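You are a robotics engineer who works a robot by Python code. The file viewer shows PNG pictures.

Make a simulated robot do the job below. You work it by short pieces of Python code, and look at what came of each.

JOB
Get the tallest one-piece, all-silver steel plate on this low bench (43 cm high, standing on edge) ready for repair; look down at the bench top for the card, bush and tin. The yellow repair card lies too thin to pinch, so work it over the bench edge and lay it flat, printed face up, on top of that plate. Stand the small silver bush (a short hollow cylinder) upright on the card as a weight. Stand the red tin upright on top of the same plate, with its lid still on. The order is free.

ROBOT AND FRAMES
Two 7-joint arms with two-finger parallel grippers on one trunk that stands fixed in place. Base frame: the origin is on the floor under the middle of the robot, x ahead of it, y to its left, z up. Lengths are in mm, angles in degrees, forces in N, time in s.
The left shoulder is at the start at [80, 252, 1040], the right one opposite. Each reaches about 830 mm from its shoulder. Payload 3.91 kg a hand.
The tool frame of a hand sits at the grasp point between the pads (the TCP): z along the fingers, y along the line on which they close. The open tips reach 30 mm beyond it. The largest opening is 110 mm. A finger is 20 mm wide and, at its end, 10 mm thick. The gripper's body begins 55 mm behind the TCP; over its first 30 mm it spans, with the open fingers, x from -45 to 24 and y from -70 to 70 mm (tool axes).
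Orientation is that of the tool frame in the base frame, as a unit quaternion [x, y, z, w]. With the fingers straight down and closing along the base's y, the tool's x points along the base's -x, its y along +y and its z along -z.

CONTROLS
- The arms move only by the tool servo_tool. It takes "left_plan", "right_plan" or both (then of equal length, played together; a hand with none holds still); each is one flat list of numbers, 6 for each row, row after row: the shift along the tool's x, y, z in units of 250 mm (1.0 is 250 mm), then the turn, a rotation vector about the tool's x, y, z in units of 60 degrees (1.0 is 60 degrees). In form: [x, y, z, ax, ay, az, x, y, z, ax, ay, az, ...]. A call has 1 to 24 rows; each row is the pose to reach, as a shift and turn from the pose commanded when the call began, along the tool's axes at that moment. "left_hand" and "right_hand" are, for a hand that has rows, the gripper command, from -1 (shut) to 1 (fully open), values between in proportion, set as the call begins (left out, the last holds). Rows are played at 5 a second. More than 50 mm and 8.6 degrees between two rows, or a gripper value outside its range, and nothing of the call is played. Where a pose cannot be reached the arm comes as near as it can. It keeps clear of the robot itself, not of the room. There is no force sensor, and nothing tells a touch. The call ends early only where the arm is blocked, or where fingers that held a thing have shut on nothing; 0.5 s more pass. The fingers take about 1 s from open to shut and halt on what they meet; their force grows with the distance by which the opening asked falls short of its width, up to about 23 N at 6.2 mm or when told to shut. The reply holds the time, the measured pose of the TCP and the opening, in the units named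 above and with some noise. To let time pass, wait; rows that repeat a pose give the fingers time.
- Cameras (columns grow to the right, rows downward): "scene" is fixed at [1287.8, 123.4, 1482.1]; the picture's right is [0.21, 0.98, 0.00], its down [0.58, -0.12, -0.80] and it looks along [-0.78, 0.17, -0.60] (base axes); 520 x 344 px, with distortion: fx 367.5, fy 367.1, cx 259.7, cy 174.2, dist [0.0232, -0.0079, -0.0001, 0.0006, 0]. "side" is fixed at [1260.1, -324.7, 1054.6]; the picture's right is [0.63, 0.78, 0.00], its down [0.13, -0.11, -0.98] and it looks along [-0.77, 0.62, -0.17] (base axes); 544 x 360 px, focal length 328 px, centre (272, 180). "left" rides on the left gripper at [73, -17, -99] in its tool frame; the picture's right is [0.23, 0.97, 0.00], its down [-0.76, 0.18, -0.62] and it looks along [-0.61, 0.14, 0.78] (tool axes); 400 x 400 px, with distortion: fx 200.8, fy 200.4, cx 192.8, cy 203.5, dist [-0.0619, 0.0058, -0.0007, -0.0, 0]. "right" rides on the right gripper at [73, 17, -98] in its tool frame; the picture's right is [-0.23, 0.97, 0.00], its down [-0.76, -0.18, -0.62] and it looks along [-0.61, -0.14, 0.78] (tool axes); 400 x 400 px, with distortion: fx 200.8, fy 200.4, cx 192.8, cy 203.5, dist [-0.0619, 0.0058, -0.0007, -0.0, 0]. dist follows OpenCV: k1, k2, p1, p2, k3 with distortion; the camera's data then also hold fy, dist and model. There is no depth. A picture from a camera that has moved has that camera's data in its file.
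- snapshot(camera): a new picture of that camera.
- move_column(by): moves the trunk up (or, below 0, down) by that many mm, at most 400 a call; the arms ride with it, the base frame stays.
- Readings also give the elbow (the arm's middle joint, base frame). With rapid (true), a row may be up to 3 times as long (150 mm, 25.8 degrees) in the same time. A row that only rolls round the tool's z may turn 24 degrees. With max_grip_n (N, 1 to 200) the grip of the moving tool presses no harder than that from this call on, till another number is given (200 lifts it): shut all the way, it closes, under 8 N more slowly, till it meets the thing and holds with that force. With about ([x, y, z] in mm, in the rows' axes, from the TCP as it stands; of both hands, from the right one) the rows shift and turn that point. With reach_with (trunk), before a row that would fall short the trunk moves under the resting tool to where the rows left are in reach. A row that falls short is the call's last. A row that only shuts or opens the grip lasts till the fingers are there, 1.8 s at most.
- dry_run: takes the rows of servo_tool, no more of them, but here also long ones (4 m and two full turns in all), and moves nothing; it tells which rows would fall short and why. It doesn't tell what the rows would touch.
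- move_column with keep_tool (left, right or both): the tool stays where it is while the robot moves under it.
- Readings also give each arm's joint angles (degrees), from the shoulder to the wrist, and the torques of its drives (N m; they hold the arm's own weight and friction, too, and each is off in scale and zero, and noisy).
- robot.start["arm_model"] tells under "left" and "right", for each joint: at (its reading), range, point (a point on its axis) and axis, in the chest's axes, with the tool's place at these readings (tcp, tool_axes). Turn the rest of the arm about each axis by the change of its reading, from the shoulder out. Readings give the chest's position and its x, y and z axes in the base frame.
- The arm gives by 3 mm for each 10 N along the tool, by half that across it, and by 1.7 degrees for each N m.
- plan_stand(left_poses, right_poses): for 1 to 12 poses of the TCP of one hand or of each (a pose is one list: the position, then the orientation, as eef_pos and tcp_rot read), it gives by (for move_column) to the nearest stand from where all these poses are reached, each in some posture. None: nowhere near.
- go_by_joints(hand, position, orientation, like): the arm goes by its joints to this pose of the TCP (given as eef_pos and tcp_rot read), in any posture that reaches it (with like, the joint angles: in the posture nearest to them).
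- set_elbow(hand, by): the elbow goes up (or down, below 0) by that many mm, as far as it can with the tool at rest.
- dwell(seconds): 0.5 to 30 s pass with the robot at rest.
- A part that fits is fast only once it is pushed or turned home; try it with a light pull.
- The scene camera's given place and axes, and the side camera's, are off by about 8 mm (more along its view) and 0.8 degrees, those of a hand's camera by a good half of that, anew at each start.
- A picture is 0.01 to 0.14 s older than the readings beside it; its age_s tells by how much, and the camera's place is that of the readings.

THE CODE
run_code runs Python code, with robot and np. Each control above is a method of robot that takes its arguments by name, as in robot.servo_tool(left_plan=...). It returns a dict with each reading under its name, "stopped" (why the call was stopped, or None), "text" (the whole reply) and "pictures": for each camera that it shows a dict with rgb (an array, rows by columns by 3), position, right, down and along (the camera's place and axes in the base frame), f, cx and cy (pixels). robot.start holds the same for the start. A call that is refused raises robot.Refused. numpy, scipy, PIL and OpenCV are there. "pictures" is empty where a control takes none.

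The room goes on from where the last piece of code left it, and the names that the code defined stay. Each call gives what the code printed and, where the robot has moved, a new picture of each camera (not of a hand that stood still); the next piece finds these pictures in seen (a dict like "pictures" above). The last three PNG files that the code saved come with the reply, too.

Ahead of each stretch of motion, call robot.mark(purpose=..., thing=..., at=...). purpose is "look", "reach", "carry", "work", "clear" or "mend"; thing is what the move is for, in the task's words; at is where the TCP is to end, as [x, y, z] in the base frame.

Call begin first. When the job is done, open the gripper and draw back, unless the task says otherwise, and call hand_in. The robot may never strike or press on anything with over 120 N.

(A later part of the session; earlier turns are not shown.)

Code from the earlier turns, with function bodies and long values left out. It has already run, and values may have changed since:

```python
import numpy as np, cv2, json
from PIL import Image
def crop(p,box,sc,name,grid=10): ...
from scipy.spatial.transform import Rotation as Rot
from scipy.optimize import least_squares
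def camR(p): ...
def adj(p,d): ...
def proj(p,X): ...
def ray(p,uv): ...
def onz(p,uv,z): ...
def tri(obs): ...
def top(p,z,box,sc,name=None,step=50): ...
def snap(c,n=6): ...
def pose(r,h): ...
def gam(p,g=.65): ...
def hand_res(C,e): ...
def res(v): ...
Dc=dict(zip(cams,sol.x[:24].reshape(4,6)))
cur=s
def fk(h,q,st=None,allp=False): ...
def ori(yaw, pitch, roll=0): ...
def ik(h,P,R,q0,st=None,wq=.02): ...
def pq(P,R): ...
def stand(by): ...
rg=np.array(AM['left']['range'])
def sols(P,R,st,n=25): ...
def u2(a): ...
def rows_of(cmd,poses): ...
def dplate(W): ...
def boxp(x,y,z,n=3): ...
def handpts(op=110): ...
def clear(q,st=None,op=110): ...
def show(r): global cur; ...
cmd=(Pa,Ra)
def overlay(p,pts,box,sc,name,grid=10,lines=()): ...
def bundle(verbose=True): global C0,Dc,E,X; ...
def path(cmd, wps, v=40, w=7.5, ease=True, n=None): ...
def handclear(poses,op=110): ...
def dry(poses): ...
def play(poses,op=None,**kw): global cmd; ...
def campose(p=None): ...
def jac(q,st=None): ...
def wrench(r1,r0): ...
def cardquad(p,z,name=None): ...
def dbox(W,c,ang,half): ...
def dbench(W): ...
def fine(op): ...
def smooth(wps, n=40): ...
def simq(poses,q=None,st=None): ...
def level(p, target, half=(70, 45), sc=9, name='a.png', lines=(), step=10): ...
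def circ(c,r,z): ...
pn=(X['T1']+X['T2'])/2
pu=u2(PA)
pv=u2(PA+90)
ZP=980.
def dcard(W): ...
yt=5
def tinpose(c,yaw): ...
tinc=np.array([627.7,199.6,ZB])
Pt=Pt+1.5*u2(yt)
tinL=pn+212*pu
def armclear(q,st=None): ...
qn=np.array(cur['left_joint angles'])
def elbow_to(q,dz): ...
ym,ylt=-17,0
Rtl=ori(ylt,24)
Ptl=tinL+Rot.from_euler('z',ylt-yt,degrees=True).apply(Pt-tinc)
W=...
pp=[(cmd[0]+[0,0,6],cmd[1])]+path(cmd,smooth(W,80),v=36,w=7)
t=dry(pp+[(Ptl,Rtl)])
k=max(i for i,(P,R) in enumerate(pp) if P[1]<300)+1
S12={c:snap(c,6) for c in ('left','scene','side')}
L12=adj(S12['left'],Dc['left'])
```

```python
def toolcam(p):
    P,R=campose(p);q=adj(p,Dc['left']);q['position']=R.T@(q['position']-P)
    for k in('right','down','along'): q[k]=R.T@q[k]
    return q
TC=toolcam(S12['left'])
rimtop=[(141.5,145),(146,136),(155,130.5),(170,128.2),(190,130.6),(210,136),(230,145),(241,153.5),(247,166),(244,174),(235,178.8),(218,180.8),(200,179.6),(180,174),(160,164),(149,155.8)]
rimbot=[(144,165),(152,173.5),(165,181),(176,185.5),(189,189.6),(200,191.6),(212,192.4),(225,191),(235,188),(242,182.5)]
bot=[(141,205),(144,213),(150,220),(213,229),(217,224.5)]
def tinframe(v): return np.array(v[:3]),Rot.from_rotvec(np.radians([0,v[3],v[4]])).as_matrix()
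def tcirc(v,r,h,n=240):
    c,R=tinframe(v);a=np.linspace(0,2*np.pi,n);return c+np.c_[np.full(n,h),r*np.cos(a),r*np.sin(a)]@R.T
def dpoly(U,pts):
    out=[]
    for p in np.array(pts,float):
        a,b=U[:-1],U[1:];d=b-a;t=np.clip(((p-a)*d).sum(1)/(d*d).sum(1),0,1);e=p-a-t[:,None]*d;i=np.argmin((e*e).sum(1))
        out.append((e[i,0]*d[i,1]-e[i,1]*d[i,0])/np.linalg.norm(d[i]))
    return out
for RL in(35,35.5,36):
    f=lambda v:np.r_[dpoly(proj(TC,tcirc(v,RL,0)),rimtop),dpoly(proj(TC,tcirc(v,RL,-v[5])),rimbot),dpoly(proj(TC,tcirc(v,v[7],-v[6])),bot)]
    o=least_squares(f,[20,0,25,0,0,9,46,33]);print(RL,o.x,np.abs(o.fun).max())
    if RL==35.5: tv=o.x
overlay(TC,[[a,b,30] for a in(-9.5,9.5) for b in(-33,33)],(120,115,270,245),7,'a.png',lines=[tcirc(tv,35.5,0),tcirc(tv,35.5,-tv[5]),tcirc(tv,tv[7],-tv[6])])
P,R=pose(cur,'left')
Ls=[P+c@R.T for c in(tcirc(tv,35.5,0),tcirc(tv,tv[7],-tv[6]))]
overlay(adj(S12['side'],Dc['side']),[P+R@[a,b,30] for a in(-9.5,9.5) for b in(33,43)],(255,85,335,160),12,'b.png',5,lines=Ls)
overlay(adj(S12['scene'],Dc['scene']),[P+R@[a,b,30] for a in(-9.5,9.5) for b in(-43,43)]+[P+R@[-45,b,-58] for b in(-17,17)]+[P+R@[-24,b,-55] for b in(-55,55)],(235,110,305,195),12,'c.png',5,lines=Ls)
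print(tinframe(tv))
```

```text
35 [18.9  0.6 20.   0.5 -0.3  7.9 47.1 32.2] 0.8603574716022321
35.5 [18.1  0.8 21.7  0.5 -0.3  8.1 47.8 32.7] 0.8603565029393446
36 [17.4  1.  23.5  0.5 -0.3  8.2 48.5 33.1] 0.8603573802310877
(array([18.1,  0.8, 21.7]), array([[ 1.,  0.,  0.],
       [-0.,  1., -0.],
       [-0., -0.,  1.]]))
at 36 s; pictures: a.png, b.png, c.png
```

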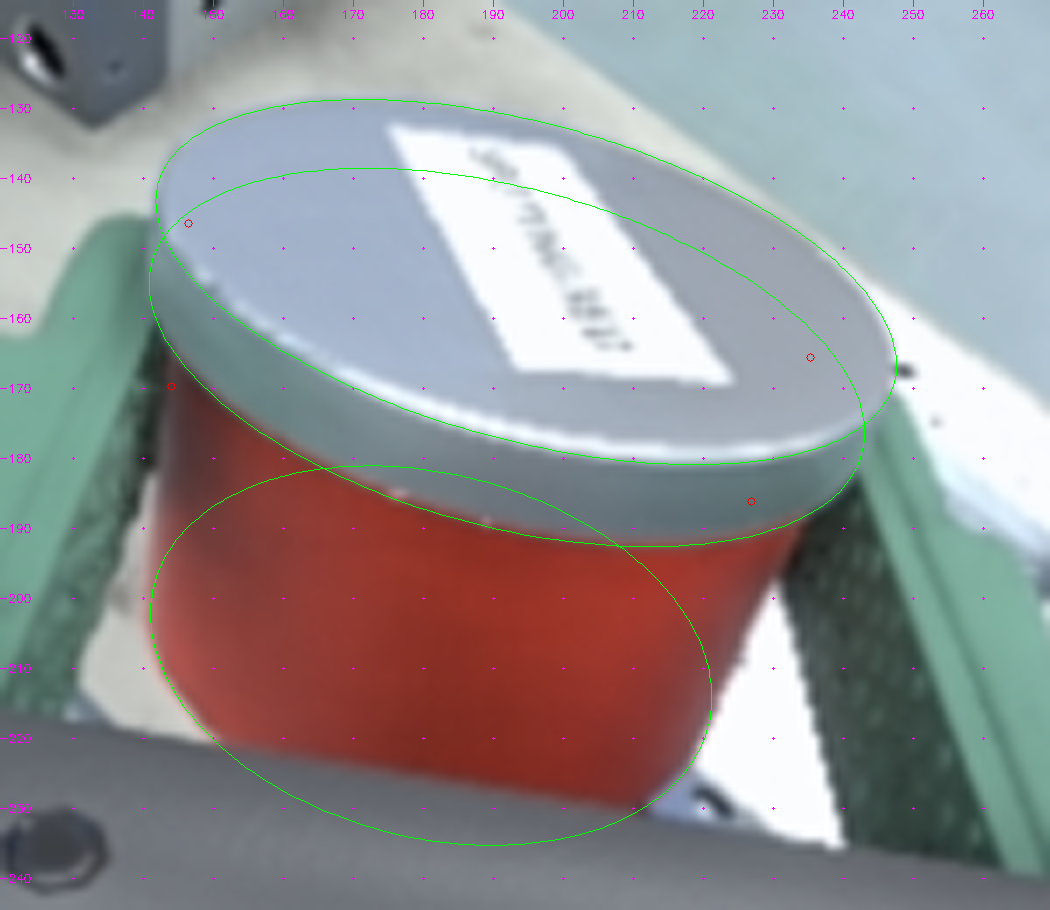

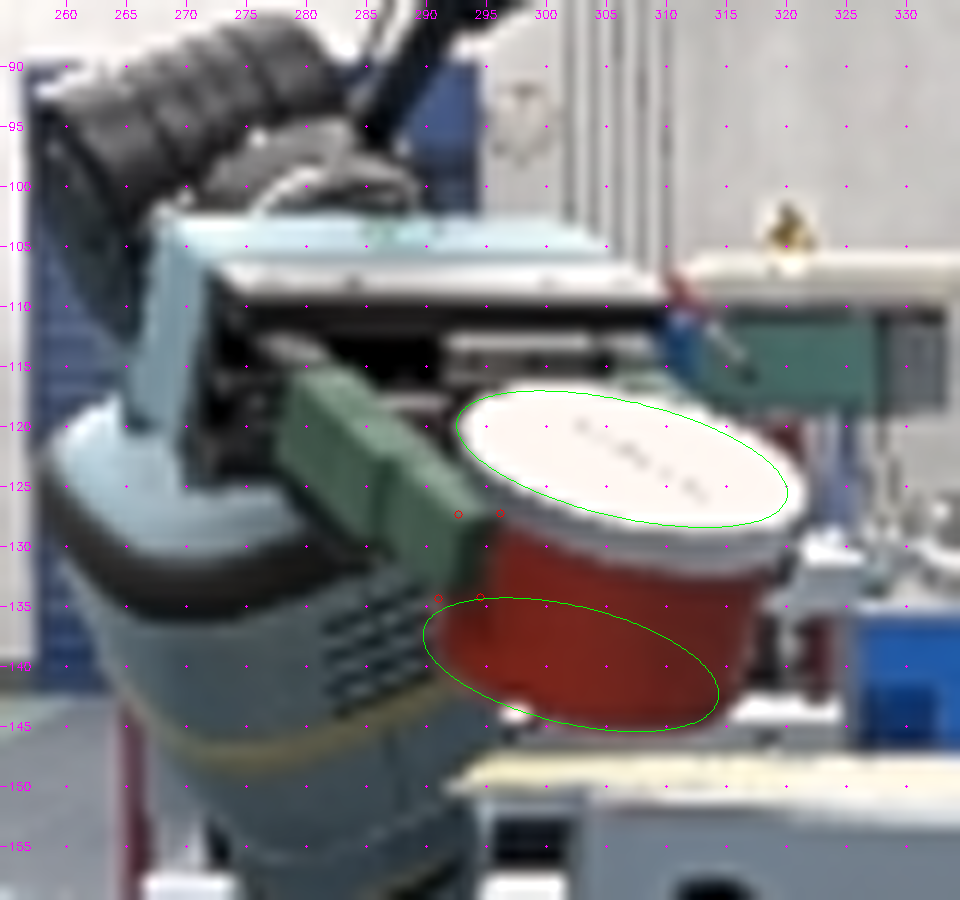

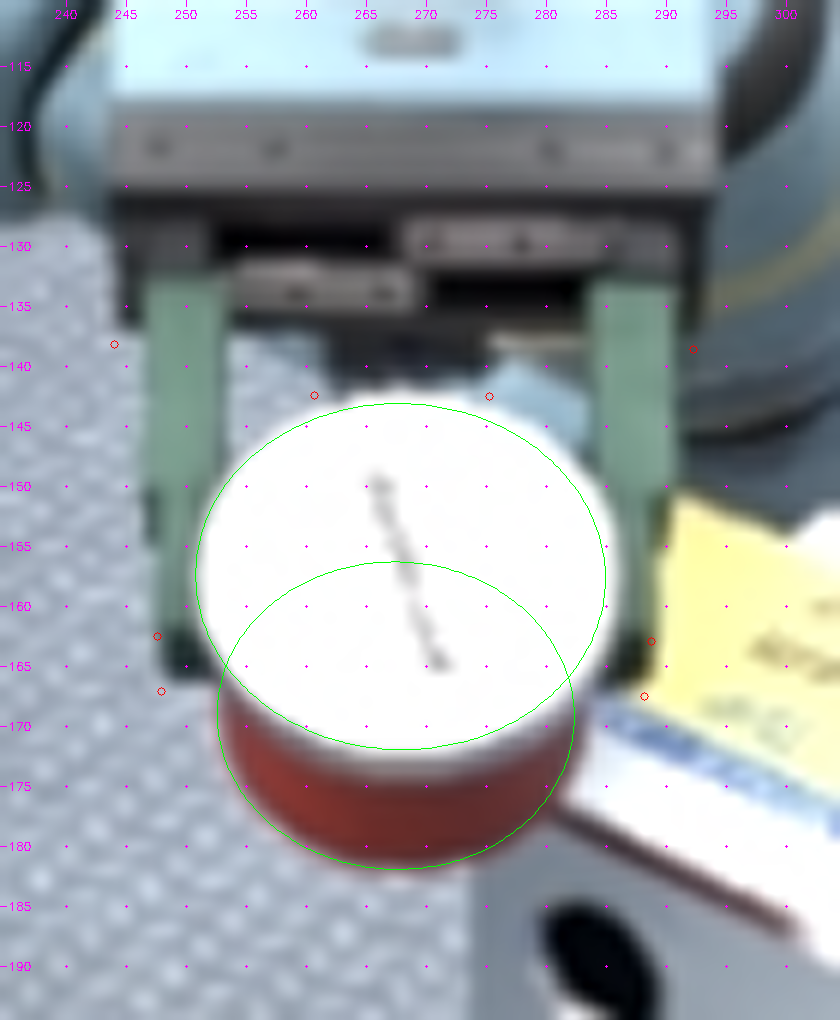

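```python
tinT=np.array([-29.5,0.5,23.]);ylt=-40;Rtl=ori(ylt,0.3)
tinL=pn+208*pu+5*pv;tinL[2]=ZP;Ptl=tinL-Rtl@tinT;print(Ptl)
def hand2(op): return np.vstack([boxp((-10,10),(op/2,op/2+13),(-55,30),4),boxp((-10,10),(-op/2-13,-op/2),(-55,30),4),boxp((-24,24),(-70,70),(-72,-55),5),boxp((-32,32),(-60,60),(-110,-70),5),boxp((-45,-24),(-19,19),(-115,-55),5),boxp((-45,45),(-45,45),(-235,-110),5)])
tinpts=np.vstack([tcirc(tv,33,-48,24),tcirc(tv,36,0,24)])
W=[[*cmd[0],-12.5,24,0],[668,365,1050,-22,12,0],[*(Ptl-25*pu+[0,0,34]),-36,2,0],[*(Ptl+[0,0,22]),ylt,.3,0]]
print(np.degrees(np.arctan2(cmd[1][1,2],cmd[1][0,2])));W[0][3]=np.degrees(np.arctan2(cmd[1][1,2],cmd[1][0,2]))
pp=path(cmd,smooth(W,60),v=22,w=4);t=dry(pp+[(Ptl,Rtl)]);print(len(pp),t)
for (P,R),q in zip(pp+[(Ptl,Rtl)],simq(pp+[(Ptl,Rtl)])):
    H=P+hand2(66)@R.T;print('  ',P,round(dplate(H).min()),round(dcard(H).min()),round(dplate(P+tinpts@R.T).min()),armclear(q[:7]),q)
```

```text
[ 732.2  495.  1009.6]
-12.44708030602823
13 left hand would fall short: row 6, 7, 8, 9, 10, 11, 12, 13, 14 (row 6: joint 7 at its end (1 is at the shoulder); short by 9.0 mm and 1.0 degrees; another posture of the arm reaches the last pose; with reach_with the robot looks for a place from which the rows are in reach)
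   [ 642.6  288.1 1047.8] 47 47 30 (111, 107) [ 110.1   37.4  -18.7  108.4   47.7  -90.9 -158.7    0.   370.   447.1  854.2]
   [ 648.7  307.4 1048.8] 45 44 29 (110, 109) [ 107.3   39.2  -15.4  107.1   50.2  -85.9 -163.2    0.   360.3  456.4  844.8]
   [ 654.9  326.6 1049.5] 42 42 29 (108, 113) [ 104.8   40.5  -12.1  105.1   53.1  -81.2 -168.1    0.   351.7  463.5  836.6]
   [ 661.3  345.8 1049.9] 40 39 30 (110, 121) [ 103.4   43.9  -11.7  102.4   58.2  -74.8 -172.     0.   337.9  478.5  836.4]
   [ 668.   364.9 1050. ] 37 37 30 (123, 139) [ 107.8   56.7  -25.8   99.    70.7  -58.7 -172.     0.   296.1  523.2  871.6]
   [ 674.3  384.1 1049.9] 35 35 31 (127, 143) [ 143.2   70.9  -78.3   96.3   89.1  -33.6 -172.     4.8  238.2  557.2  957. ]
   [ 680.2  403.4 1049.4] 33 32 32 (126, 144) [ 146.7   72.   -84.1   95.3   90.   -29.  -172.    16.5  231.3  559.6  960.5]
   [ 686.3  422.7 1048.7] 31 31 33 (126, 145) [ 147.4   72.7  -86.4   94.1   90.   -25.5 -172.    28.3  227.5  561.3  959.7]
   [ 692.9  441.8 1047.6] 28 34 33 (125, 145) [ 148.    73.2  -88.6   92.6   90.   -22.  -172.    40.4  225.2  562.2  959.2]
   [ 700.9  460.3 1046.1] 25 45 33 (124, 145) [ 148.5   73.3  -90.8   90.9   90.   -18.4 -172.    53.1  224.7  562.4  958.8]
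   [ 711.2  477.6 1043.9] 24 47 32 (121, 143) [ 148.6   72.9  -92.9   88.7   90.   -14.5 -172.    66.7  227.1  561.6  958.7]
   [ 724.8  490.2 1036.7] 19 46 26 (112, 135) [ 148.9   71.8  -96.2   86.4   90.    -9.8 -172.    79.6  232.9  559.1  959.6]
   [ 732.2  495.  1031.6] 15 48 21 (106, 130) [ 149.1   71.1  -98.1   85.1   90.    -7.3 -172.    85.5  236.6  557.5  960.3]
   [ 732.2  495.  1009.6] 7 39 -1 (101, 125) [ 152.6   71.3 -106.6   86.    90.    -2.1 -172.    84.6  233.3  558.4  963.4]
at 36 s; pictures: scene, side
```

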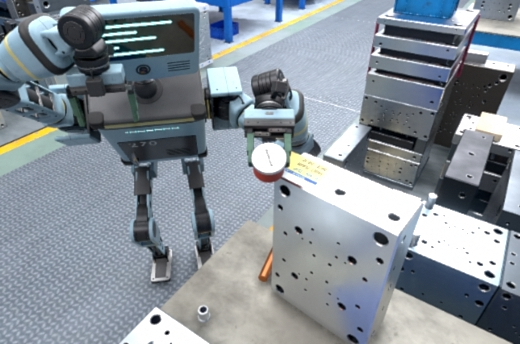

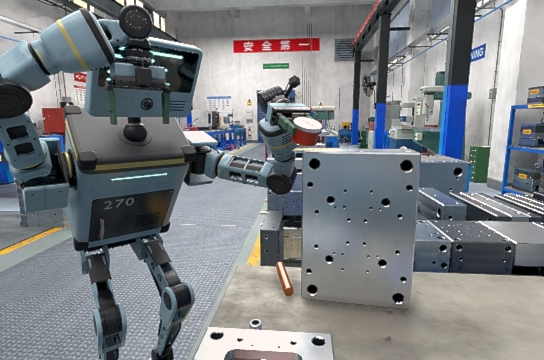

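```python
qn=np.array(cur['left_joint angles']);print(qn)
for ylt in(-24,-35):
    Rtl=ori(ylt,0.3);tinL=pn+205*pu+8*pv;tinL[2]=ZP;Ptl=tinL-Rtl@tinT;print(ylt,Ptl)
    print(sols(Ptl,Rtl,cur,30))
for dz in(60,120,180,220): q=elbow_to(qn,dz);print(dz,q,fk('left',q,None,True)[2][3])
```

```text
[ 111.6   36.5  -20.3  108.3   46.9  -93.4 -157.1]
-24 [ 724.5  490.2 1009.6]
[[ 145.     0.3   94.9   72.4  164.    96.1  -90.1  428.7  284.  1003.2]
 [ 119.4    6.9   56.9   72.4   24.7  -93.9  118.3  431.4  317.   875.6]
 [ 107.4   18.1   35.7   72.4   47.3  -83.5  132.5  402.9  372.4  822.8]
 [  99.7   33.    15.    72.4 -111.9   68.5  -37.8  358.5  439.8  805.7]
 [  99.4   52.5  -13.8   72.4  -86.2   47.7  -33.9  300.4  512.1  838.9]
 [  99.7   53.3  -15.1   72.4  -85.1   46.8  -34.   298.3  514.4  841.2]
 [ 100.2   54.3  -17.1   72.4  -83.5   45.7  -34.2  295.5  517.4  844.6]
 [ 102.3   57.5  -23.7   72.4  -78.2   42.1  -35.   286.8  526.4  856.2]
 [ 109.5   63.2  -39.7   72.4  -66.    35.2  -38.6  271.2  540.7  882.7]
 [ 170.    64.9 -133.4   72.4 -161.5  -22.9   88.1  243.1  544.5 1007.4]
 [ 113.9   65.2  -47.7   72.4  119.9  -32.6  139.   265.7  545.1  894.8]
 [ 128.1   68.6  -70.2   72.4  -43.4   27.   -49.7  254.7  551.8  925. ]
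 [ -32.2  110.7   81.1   72.4  160.5  -23.   114.8  246.8  553.   959.9]
 [ -29.7  110.9   77.3   72.4  164.   -22.7  112.4  246.   552.7  964.5]
 [ -29.7  110.9   77.3   72.4  164.   -22.7  112.4  246.   552.7  964.5]
 [ -65.1  114.4  130.6   72.4  -58.9   32.   -41.6  264.6  545.9  897.2]
 [  -6.9  116.4   41.    72.4   25.7   23.7  -96.8  243.3  541.5 1016.6]
 [   0.1  121.6   25.9   72.4 -134.4  -27.6   70.7  246.6  528.8 1045. ]
 [   0.8  122.4   24.    72.4 -131.8  -28.3   69.3  247.3  526.6 1048.9]
 [   3.2  126.1   16.4   72.4   57.9   31.7 -115.7  251.3  516.3 1065. ]
 [   5.4  135.     1.5   72.4 -104.1  -40.7   57.7  265.7  486.8 1097.1]
 [   3.6  147.   -14.9   72.4  -86.2  -53.6   56.2  293.5  440.  1123.8]]
-35 [ 726.7  493.9 1009.6]
[[ 144.3    8.9   95.4   58.1  164.   101.4  -89.   421.6  333.1  996.9]
 [ 127.6   11.6   66.2   58.    19.1 -100.9  109.3  427.4  345.9  918.1]
 [ 170.    23.9  146.3   58.   -73.3  -79.2   69.   350.7  402.5 1091.8]
 [ 105.7   41.3    1.8   58.1  -89.6   69.2  -48.7  345.9  472.9  844.2]
 [ 106.4   47.7  -10.8   58.1  -77.4   62.3  -49.6  327.2  494.8  855.2]
 [ 110.5   54.9  -28.7   58.1  -61.3   54.6  -53.   306.7  516.4  876.8]
 [ 112.9   57.1  -35.4   58.1  -55.6   52.3  -54.8  300.6  522.2  885.6]
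 [ 161.5   61.2 -126.9   58.  -164.   -42.9   91.   270.8  532.3  999.4]
 [ 123.2   62.   -57.9   58.1  -37.8   46.6  -61.7  285.9  534.2  914.3]
 [ 124.3   62.3  -60.1   58.1  -36.1   46.2  -62.5  284.8  534.9  917.1]
 [ 125.4   62.6  -62.1   58.1  -34.6   45.9  -63.1  283.9  535.5  919.5]
 [ -40.5  115.7   92.9   58.   164.   -42.9  107.8  275.3  539.2  949.4]
 [ -25.2  116.9   66.    58.1    4.9   42.2  -83.2  270.9  536.6  982.2]
 [ -60.2  119.2  128.8   58.   137.1  -48.   120.5  289.6  531.5  906. ]
 [ -61.   119.5  130.5   58.   135.8  -48.4  121.   290.6  530.7  903.8]
 [  -9.3  124.    31.9   58.1   36.    46.2  -98.7  274.5  519.3 1030.4]
 [  -8.2  125.1   28.6   58.  -140.6  -47.1   79.8  275.8  516.3 1035.5]
 [  -5.2  129.4   17.3   58.  -128.8  -50.7   75.1  281.9  503.7 1053.2]
 [  -4.9  130.1   15.7   58.1   52.9   51.2 -105.5  282.9  501.6 1055.8]
 [  -4.2  132.    11.5   58.  -122.6  -53.    73.   286.2  495.7 1062.1]
 [  -3.6  134.7    5.8   58.  -116.4  -55.6   71.2  291.4  486.6 1070.3]
 [  -5.1  147.   -16.9   58.   -91.6  -68.5   67.5  321.6  440.8 1093. ]]
60 [ 124.5   51.5  -43.6  108.3   58.5  -78.3 -145.7] [331.  499.9 919.9]
120 [ 145.1   59.   -71.8  108.3   65.9  -65.1 -138.4] [293.2 523.  979.9]
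180 [ 170.    59.5 -103.4  108.3   71.8  -52.5 -132.7] [ 259.8  524.4 1039.1]
220 [ 170.    59.  -103.3  107.8   72.1  -53.2 -132.6] [ 261.9  522.4 1040.9]
at 36 s; pictures: none, as the robot has not moved
```

```python
def ypr(R):
    z=R[:,2];y=np.degrees(np.arctan2(z[1],z[0]));p=np.degrees(np.arcsin(-z[2]));M=ori(y,p).T@R
    return np.array([y,p,np.degrees(np.arctan2(M[1,0],M[0,0]))])
ylt=-28;Rtl=ori(ylt,0.3);tinL=pn+205*pu+7*pv;tinL[2]=ZP;Ptl=tinL-Rtl@tinT
for seed in([112,58,-30,68,-70,42,-42],[130,66,-65,68,-45,32,-55],[160,66,-115,68,0,27,-85]):
    q1,e=ik('left',Ptl+[0,0,42],Rtl,np.array(seed,float));print(q1,e)
    Wj=[fk('left',qn+(q1-qn)*t) for t in np.linspace(0,1,21)]
    for t in np.linspace(0,1,9):
        q=qn+(q1-qn)*t;P,R=fk('left',q);H=P+hand2(66)@R.T
        print('  ',P,ypr(R),round(dplate(H).min()),round(dplate(P+tinpts@R.T).min()),armclear(q))
    print(dry(Wj[1:]+[(Ptl,Rtl)]))
```

```text
[114.6  57.1 -32.4  64.6 -70.5  47.5 -39.8] 0.0021608277554506835
   [ 641.1  280.  1047.5] [-12.5  24.1   0.2] 47 31 (112, 105)
   [ 684.1  335.9 1099.1] [ -1.4   6.6 -12.3] 78 80 (101, 99)
   [ 701.4  391.3 1150.5] [  7.5 -10.7 -21.7] 81 134 (92, 98)
   [ 699.7  430.6 1194. ] [ 11.6 -27.1 -26.2] 64 181 (89, 104)
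   [ 692.2  447.5 1220.9] [  7.2 -40.1 -22.9] 59 211 (94, 113)
   [ 691.4  447.1 1222.4] [ -7.3 -44.8 -10.2] 53 214 (105, 124)
   [ 702.1  444.  1193. ] [-22.4 -37.6   2.2] 64 183 (119, 138)
   [ 718.5  454.8 1133.4] [-28.8 -21.    5. ] 65 121 (134, 154)
   [ 725.8  490.8 1051.6] [-28.    0.3  -0. ] 28 41 (156, 180)
every row is in reach
[132.2  64.5 -66.8  64.6 -44.9  37.2 -49.4] 0.0024044995714522974
   [ 641.1  280.  1047.5] [-12.5  24.1   0.2] 47 31 (112, 105)
   [ 684.3  317.2 1089.8] [-3.2  9.8 -8.7] 73 72 (102, 98)
   [ 710.   356.  1132.7] [  3.3  -4.8 -15.3] 85 117 (93, 95)
   [ 720.8  386.9 1169.9] [  5.6 -18.6 -18.2] 69 156 (88, 98)
   [ 723.2  405.7 1193.5] [  1.9 -29.5 -16. ] 57 181 (89, 105)
   [ 724.6  415.6 1195.8] [ -8.2 -34.   -8.2] 51 185 (98, 114)
   [ 728.6  425.9 1171.9] [-19.7 -29.6   0.1] 55 160 (110, 124)
   [ 732.1  448.2 1121.9] [-26.5 -17.2   3.2] 58 110 (125, 144)
   [ 725.8  490.8 1051.6] [-28.    0.3  -0. ] 28 41 (156, 180)
every row is in reach
[ 164.6   63.7 -119.8   64.5   -1.2   31.2  -74.3] 0.004644117257420873
   [ 641.1  280.  1047.5] [-12.5  24.1   0.2] 47 31 (112, 105)
   [ 682.3  275.8 1081. ] [-7.9 13.8 -2.8] 70 75 (103, 97)
   [ 715.5  281.5 1109.6] [-5.3  3.4 -4.7] 88 109 (98, 92)
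   [ 739.9  295.8 1131.7] [-5.3 -6.1 -5.2] 85 133 (93, 91)
   [ 755.6  317.6 1144.1] [ -8.  -13.2  -3.7] 64 143 (89, 94)
   [ 762.9  347.2 1143.8] [-13.2 -16.7  -0.6] 53 137 (91, 100)
   [ 761.9  385.5 1128.2] [-19.2 -15.3   2.3] 44 117 (98, 105)
   [ 750.6  433.7 1097. ] [-24.4  -9.4   3. ] 47 85 (111, 128)
   [ 725.8  490.8 1051.6] [-28.    0.3  -0. ] 28 41 (156, 180)
every row is in reach
at 36 s; pictures: scene, side
```

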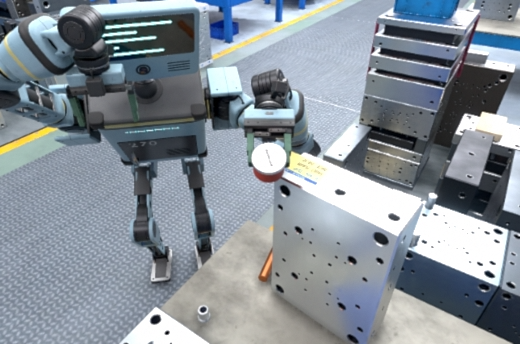

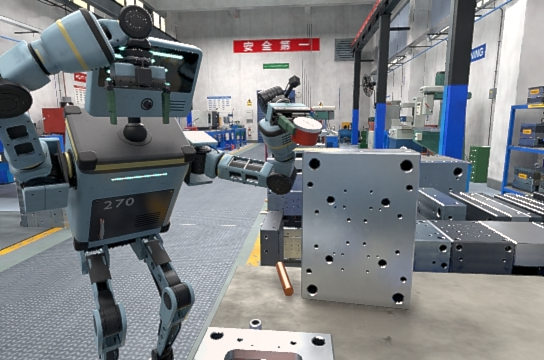

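```python
Ph=Ptl+[0,0,40]
q1,e=ik('left',Ph,Rtl,np.array([163,64,-118,65,-2,31,-74.]));print(q1,e)
robot.mark(purpose='carry',thing='red tin',at=Ptl.round().tolist())
r=robot.go_by_joints(hand='left',position=Ph.tolist(),orientation=Rot.from_matrix(Rtl).as_quat().tolist(),like=q1.tolist());show(r);cmd=(Ph,Rtl)
P,R=pose(r,'left');print(P-Ph,ypr(R))
S13={c:snap(c,6) for c in ('left','scene','side')};L13=adj(S13['left'],Dc['left']);TC=toolcam(S13['left']);print(campose(S13['left'])[0])
overlay(TC,[],(120,115,270,245),6,'a.png',lines=[tcirc(tv,35.5,0),tcirc(tv,35.5,-tv[5]),tcirc(tv,tv[7],-tv[6])])
def topl(p,z,box,sc,name,lines):
    im=top(p,z,box,sc,None,20)
    for Ln in lines:
        Ln=np.array(Ln);cv2.polylines(im,[np.c_[(box[3]-Ln[:,1])*sc,(box[1]-Ln[:,0])*sc].round().astype(np.int32)],False,(0,200,0),1)
    Image.fromarray(im).save(name)
prect=[pn+a*pu+b*pv for a,b in((0,-61),(0,61),(296,61),(296,-61),(0,-61))]
bump=P+np.array([[-45,a,b] for a,b in((-17,-55),(17,-55),(17,-115),(-17,-115),(-17,-55))])@R.T
topl(L13,ZP,(560,900,300,620),3,'b.png',[prect,circ(tinL,33,ZP),bump])
crop(S13['side'],(320,85,440,170),10,'c.png')
```

```text
[ 163.5   64.  -118.3   64.7   -2.4   31.1  -73.8] 0.000273509550137451
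Traceback (most recent call last):
  File "code45", line 5, in <module>
    r=robot.go_by_joints(hand='left',position=Ph.tolist(),orientation=Rot.from_matrix(Rtl).as_quat().tolist(),like=q1.tolist());show(r);cmd=(Ph,Rtl)
Refused: it found no way there; nothing moved
at 36 s; pictures: scene, side
```

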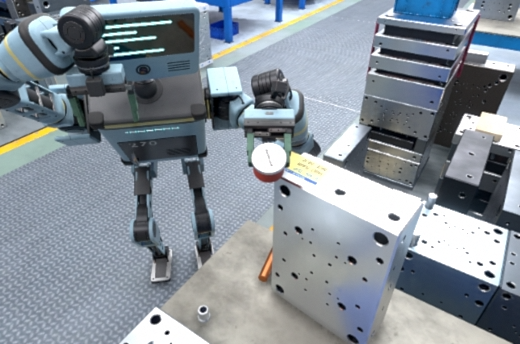

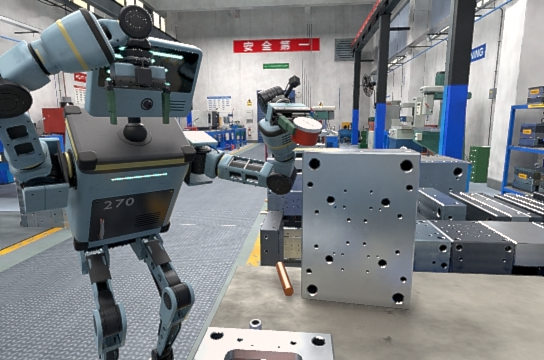

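```python
y0=ypr(cmd[1])[0];ext=[(Ptl,Rtl),(Ptl+[-60,20,60],ori(-28,15)),(np.array([610,380,1010.]),ori(-15,42))]
good=[]
for pm in(-4,-8,-12,-16):
    for ym in(4,-2,-8,-14):
        for pos in([700,400,1075],[735,420,1075]):
            W=[[*cmd[0],y0,24,0],[*pos,ym,pm,0],[*Ph,ylt,.3,0]]
            pp=path(cmd,smooth(W,60),v=25,w=4.5);t=dry(pp+ext)
            print(pm,ym,pos,len(pp),t[:110])
```

```text
-4 4 [700, 400, 1075] 17 left hand would fall short: row 14, 15, 16, 17, 18, 19, 20 (row 14: joint 7 at its end (1 is at the shoulder);
-4 4 [735, 420, 1075] 17 left hand would fall short: row 13, 14, 15, 16, 17, 18, 19, 20 (row 13: joint 7 at its end (1 is at the should
-4 -2 [700, 400, 1075] 15 left hand would fall short: row 12, 13, 14, 15, 16, 17, 18 (row 12: joint 7 at its end (1 is at the shoulder);
-4 -2 [735, 420, 1075] 15 left hand would fall short: row 11, 12, 13, 14, 15, 16, 17, 18 (row 11: joint 7 at its end (1 is at the should
-4 -8 [700, 400, 1075] 14 left hand would fall short: row 11, 12, 13, 14, 15, 16, 17 (row 11: joint 7 at its end (1 is at the shoulder);
-4 -8 [735, 420, 1075] 14 left hand would fall short: row 10, 11, 12, 13, 14, 15, 16, 17 (row 10: joint 7 at its end (1 is at the should
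-4 -14 [700, 400, 1075] 13 left hand would fall short: row 10, 11, 12, 13, 14, 15, 16 (row 10: joint 7 at its end (1 is at the shoulder);
-4 -14 [735, 420, 1075] 13 left hand would fall short: row 10, 11, 12, 13, 14, 15, 16 (row 10: joint 7 at its end (1 is at the shoulder);
-8 4 [700, 400, 1075] 18 left hand would fall short: row 15, 16, 17, 18, 19, 20, 21 (row 15: joint 7 at its end (1 is at the shoulder);
-8 4 [735, 420, 1075] 18 left hand would fall short: row 14 (row 14: joint 7 at its end (1 is at the shoulder); short by 5.0 mm and 3.0
-8 -2 [700, 400, 1075] 16 left hand would fall short: row 13, 14, 15, 16, 17, 18, 19 (row 13: joint 7 at its end (1 is at the shoulder);
-8 -2 [735, 420, 1075] 16 every row is in reach
-8 -8 [700, 400, 1075] 15 left hand would fall short: row 12, 13, 14, 15, 16, 17, 18 (row 12: joint 7 at its end (1 is at the shoulder);
-8 -8 [735, 420, 1075] 15 left hand would fall short: row 11 (row 11: joint 7 at its end (1 is at the shoulder); short by 5.0 mm and 1.0
-8 -14 [700, 400, 1075] 14 every row is in reach
-8 -14 [735, 420, 1075] 14 every row is in reach
-12 4 [700, 400, 1075] 19 every row is in reach
-12 4 [735, 420, 1075] 19 every row is in reach
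-12 -2 [700, 400, 1075] 18 left hand would fall short: row 14 (row 14: joint 7 at its end (1 is at the shoulder); short by 4.0 mm and 2.0
-12 -2 [735, 420, 1075] 17 every row is in reach
-12 -8 [700, 400, 1075] 16 every row is in reach
-12 -8 [735, 420, 1075] 16 every row is in reach
-12 -14 [700, 400, 1075] 15 every row is in reach
-12 -14 [735, 420, 1075] 15 every row is in reach
-16 4 [700, 400, 1075] 20 every row is in reach
-16 4 [735, 420, 1075] 20 every row is in reach
-16 -2 [700, 400, 1075] 19 every row is in reach
-16 -2 [735, 420, 1075] 19 every row is in reach
-16 -8 [700, 400, 1075] 18 every row is in reach
-16 -8 [735, 420, 1075] 17 every row is in reach
-16 -14 [700, 400, 1075] 17 every row is in reach
-16 -14 [735, 420, 1075] 17 every row is in reach
at 36 s; pictures: scene, side
```

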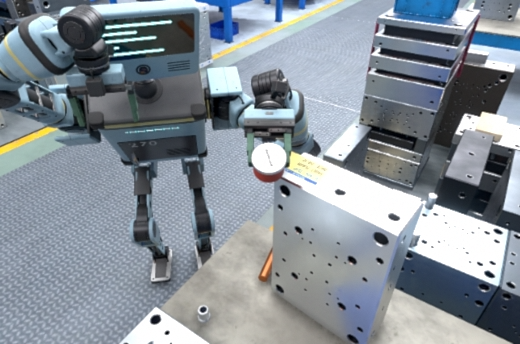

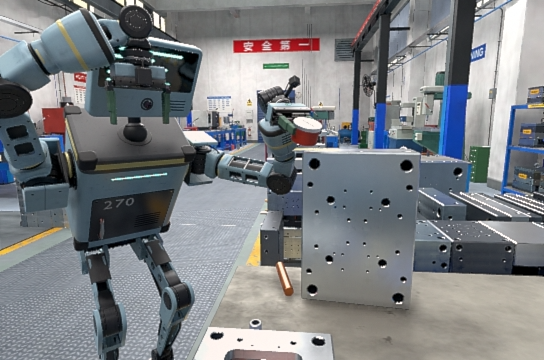

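```python
Ph=Ptl+[0,0,36]
W=[[*cmd[0],y0,24,0],[730,420,1085,-11,-13,0],[*Ph,ylt,.3,0]]
pp=path(cmd,smooth(W,60),v=25,w=4.5,n=20);t=dry(pp+ext);print(t)
cl=[round(min(dplate(P+hand2(66)@R.T).min(),dcard(P+hand2(66)@R.T).min())) for P,R in pp];print(cl)
print([armclear(q[:7]) for q in simq(pp[:12])])
if t.startswith('every') and min(cl)>18:
    r=play(pp)
P,R=pose(cur,'left');print(P-Ph,ypr(R))
S13={c:snap(c,6) for c in ('left','scene','side')};L13=adj(S13['left'],Dc['left']);TC=toolcam(S13['left']);print(campose(S13['left'])[0])
overlay(TC,[],(120,115,270,245),6,'a.png',lines=[tcirc(tv,35.5,0),tcirc(tv,35.5,-tv[5]),tcirc(tv,tv[7],-tv[6])])
def topl(p,z,box,sc,name,lines):
    im=top(p,z,box,sc,None,20)
    for Ln in lines:
        Ln=np.array(Ln);cv2.polylines(im,[np.c_[(box[3]-Ln[:,1])*sc,(box[1]-Ln[:,0])*sc].round().astype(np.int32)],False,(0,200,0),1)
    Image.fromarray(im).save(name)
prect=[pn+a*pu+b*pv for a,b in((0,-61),(0,61),(296,61),(296,-61),(0,-61))]
bump=P+np.array([[-45,a,b] for a,b in((-17,-55),(17,-55),(17,-115),(-17,-115),(-17,-55))])@R.T
topl(L13,ZP,(560,900,300,620),3,'b.png',[prect,circ(tinL,33,ZP),bump])
crop(S13['side'],(320,85,440,170),10,'c.png')
```

```text
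every row is in reach
[48, 49, 49, 50, 50, 50, 50, 48, 41, 33, 27, 21, 22, 27, 30, 28, 29, 27, 23, 22]
[(111, 105), (109, 103), (106, 101), (102, 97), (96, 93), (90, 88), (82, 84), (74, 79), (65, 76), (59, 77), (61, 82), (69, 88)]
t 43.0 stop None pos [ 726.3  491.7 1045.5] open 65.5 q [169.2, 62.5, -129.0, 65.2, 9.0, 30.7, -81.4] tq [16.96, -10.02, 7.86, -2.58, 0.81, -0.33, -0.04] elb [252.6, 535.0, 1013.6] chest [91.4, 0.5, 933.0]
  err [ 0.5  0.9 -0.1] [0.15, -0.09, 0.26]
["left joints allow a turn about the tool's z of: [110.0, -250.0]"]
[ 0.5  0.9 -0.1] [-27.7   0.3   0.2]
[ 726.1  491.6 1045.8]
at 43 s; pictures: scene, left, side, a.png, b.png, c.png
```

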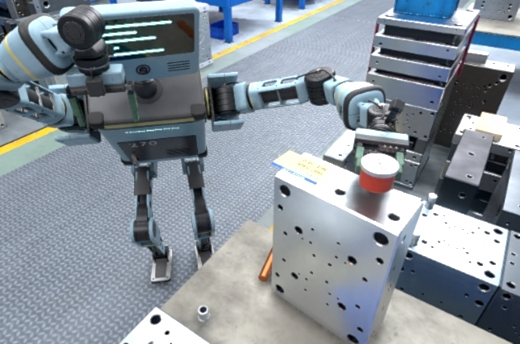

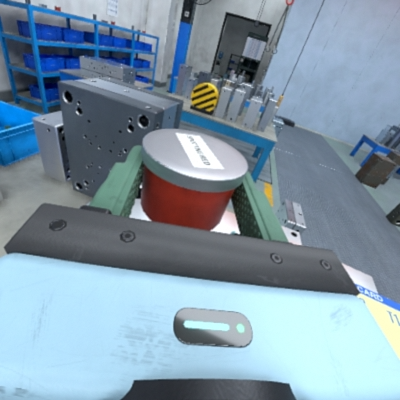

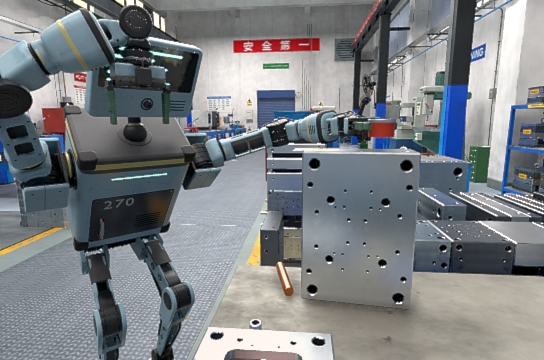

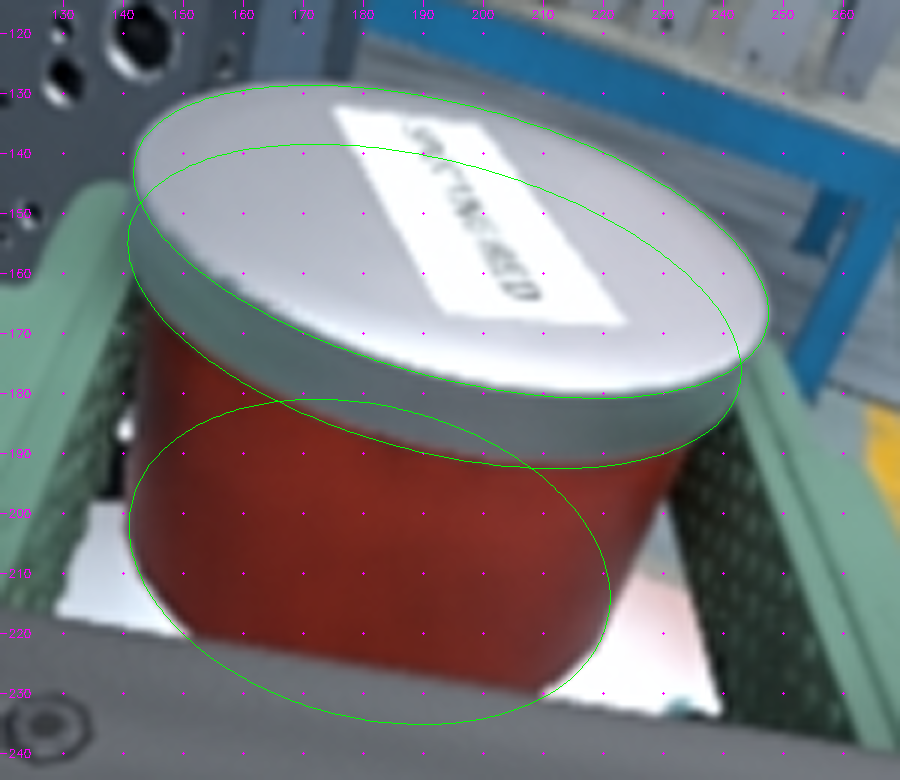

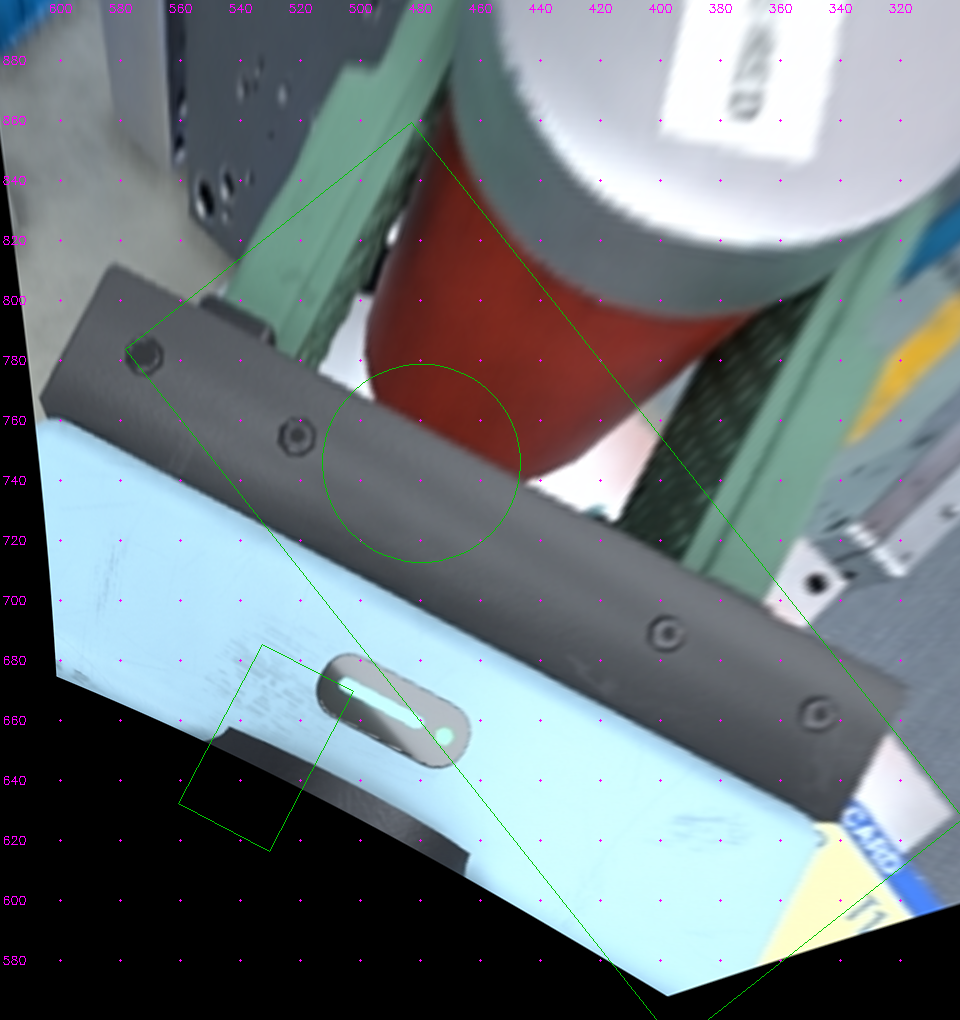

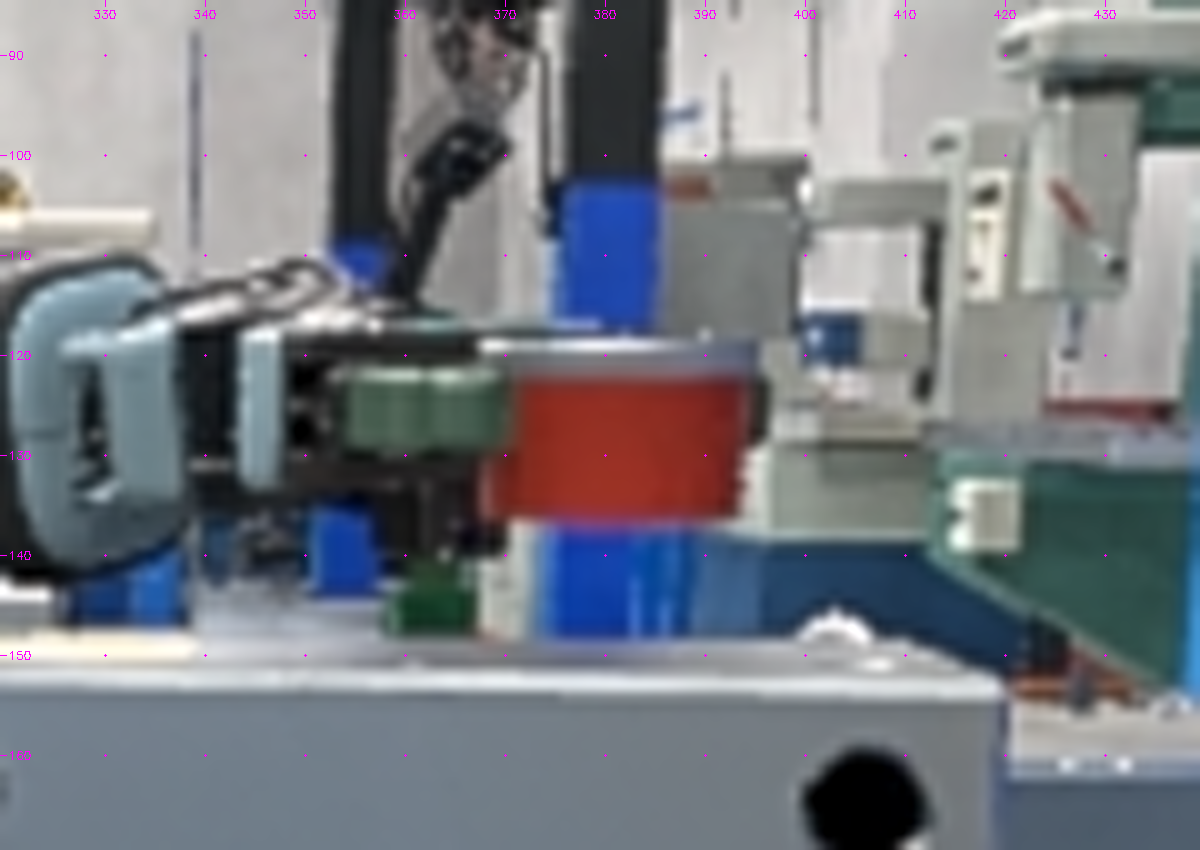

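```python
rb=cur
Ptl=Ptl+1.0*pv;Ptl[2]=1008.6
r=play([(Ptl+[0,0,h],Rtl) for h in(31,20,11,5,2,.7,0)])
print(wrench(r,rb))
S14={c:snap(c,5) for c in ('left','scene','side')};TC=toolcam(S14['left']);print(campose(S14['left'])[0])
overlay(TC,[],(120,115,270,245),6,'a.png',lines=[tcirc(tv,35.5,0),tcirc(tv,35.5,-tv[5]),tcirc(tv,tv[7],-tv[6])])
crop(S14['side'],(320,100,430,170),11,'c.png');crop(S14['scene'],(325,125,425,225),10,'b.png')
```

```text
t 44.7 stop None pos [ 726.4  491.9 1010. ] open 65.5 q [156.3, 66.5, -113.4, 67.3, 0.2, 29.6, -80.1] tq [16.47, -6.57, 7.79, -1.57, 0.63, -0.32, -0.07] elb [250.6, 542.6, 981.3] chest [91.1, 0.4, 933.8]
  err [1.2 0.3 1.4] [-0.02, -0.13, -0.23]
["left joints allow a turn about the tool's z of: [110.0, -260.0]"]
[17.82, 5.15, 2.93, 0.1, 0.29, -2.5]
[ 725.4  491.5 1008.1]
at 45 s; pictures: scene, left, side, a.png, c.png, b.png
```

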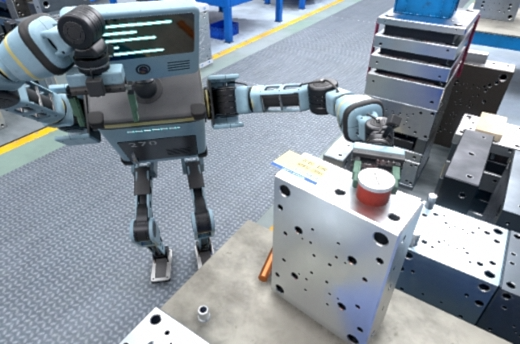

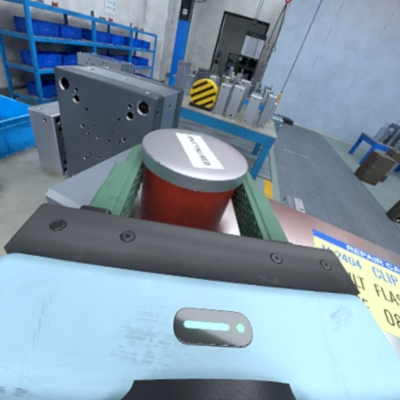

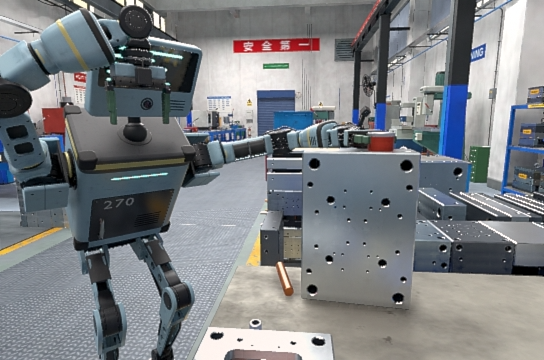

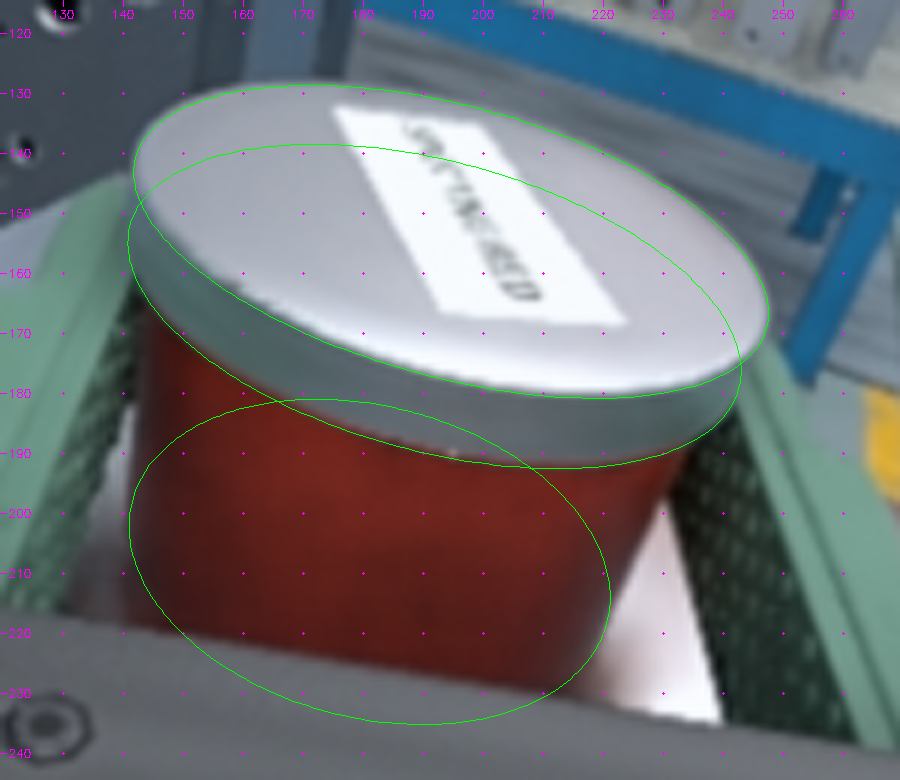

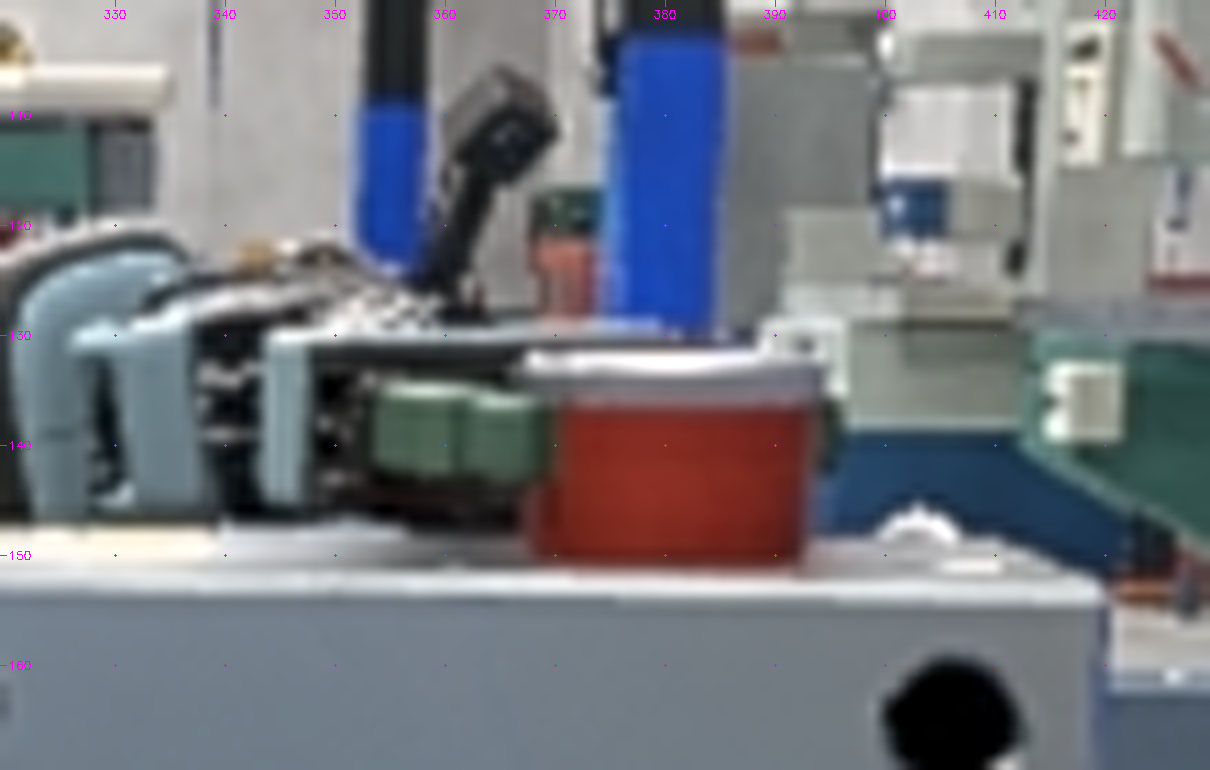

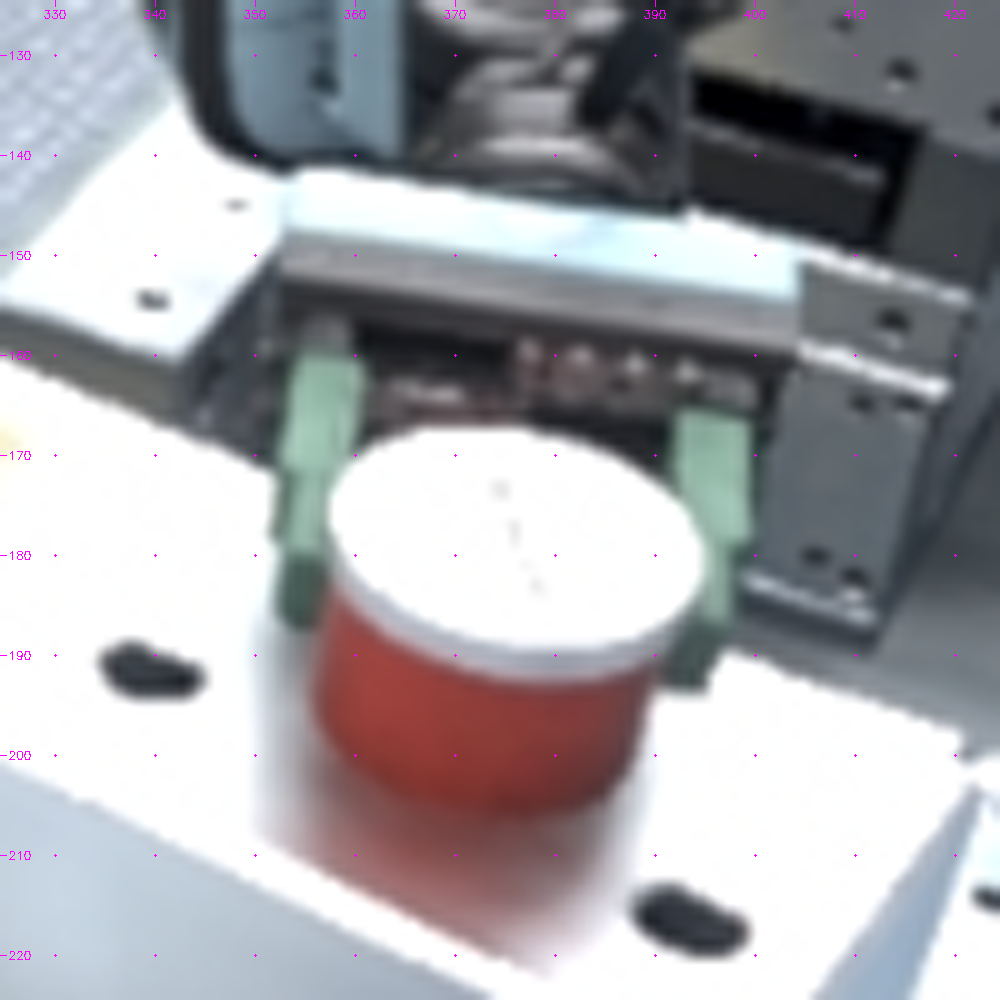

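```python
Ptl[2]=1007.4;cmd=(np.array([*Ptl[:2],1008.6]),Rtl)
r=play([(Ptl.copy(),Rtl)])
print(campose()[0])
if r['left_joint torques'][4]<0.55 or r['left_eef_pos'][2]>1008.6:
    robot.mark(purpose='clear',thing='red tin',at=(Ptl-50*u2(ylt)+[0,0,50]).round().tolist())
    r=play([cmd],op=96,max_grip_n=200)
S15={c:snap(c,5) for c in ('left','scene','side')};TC=toolcam(S15['left'])
overlay(TC,[],(110,115,280,245),6,'a.png',lines=[tcirc(tv,35.5,0),tcirc(tv,35.5,-tv[5]),tcirc(tv,tv[7],-tv[6])])
crop(S15['side'],(320,100,430,170),11,'c.png')
```

```text
t 45.0 stop None pos [ 726.3  491.9 1009.8] open 65.5 q [156.1, 66.6, -113.2, 67.3, 0.4, 29.5, -80.3] tq [15.54, -6.36, 6.82, -0.81, 0.37, -0.24, -0.09] elb [250.6, 542.6, 981.3] chest [91.0, 0.4, 933.8]
  err [1.1 0.3 2.4] [-0.04, -0.21, -0.25]
["left joints allow a turn about the tool's z of: [110.0, -260.0]"]
[ 725.3  492.6 1007.9]
t 45.8 stop None pos [ 726.9  491.9 1008.2] open 96.4 q [156.5, 66.5, -113.8, 67.3, 0.0, 29.6, -79.6] tq [16.73, -7.53, 6.74, -1.47, 0.42, -0.21, 0.04] elb [251.2, 546.2, 981.0] chest [91.0, 0.4, 933.8]
  err [1.7 0.3 0.8] [-0.0, 0.29, -0.17]
["left joints allow a turn about the tool's z of: [110.0, -260.0]"]
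at 46 s; pictures: scene, left, side, a.png, c.png
```

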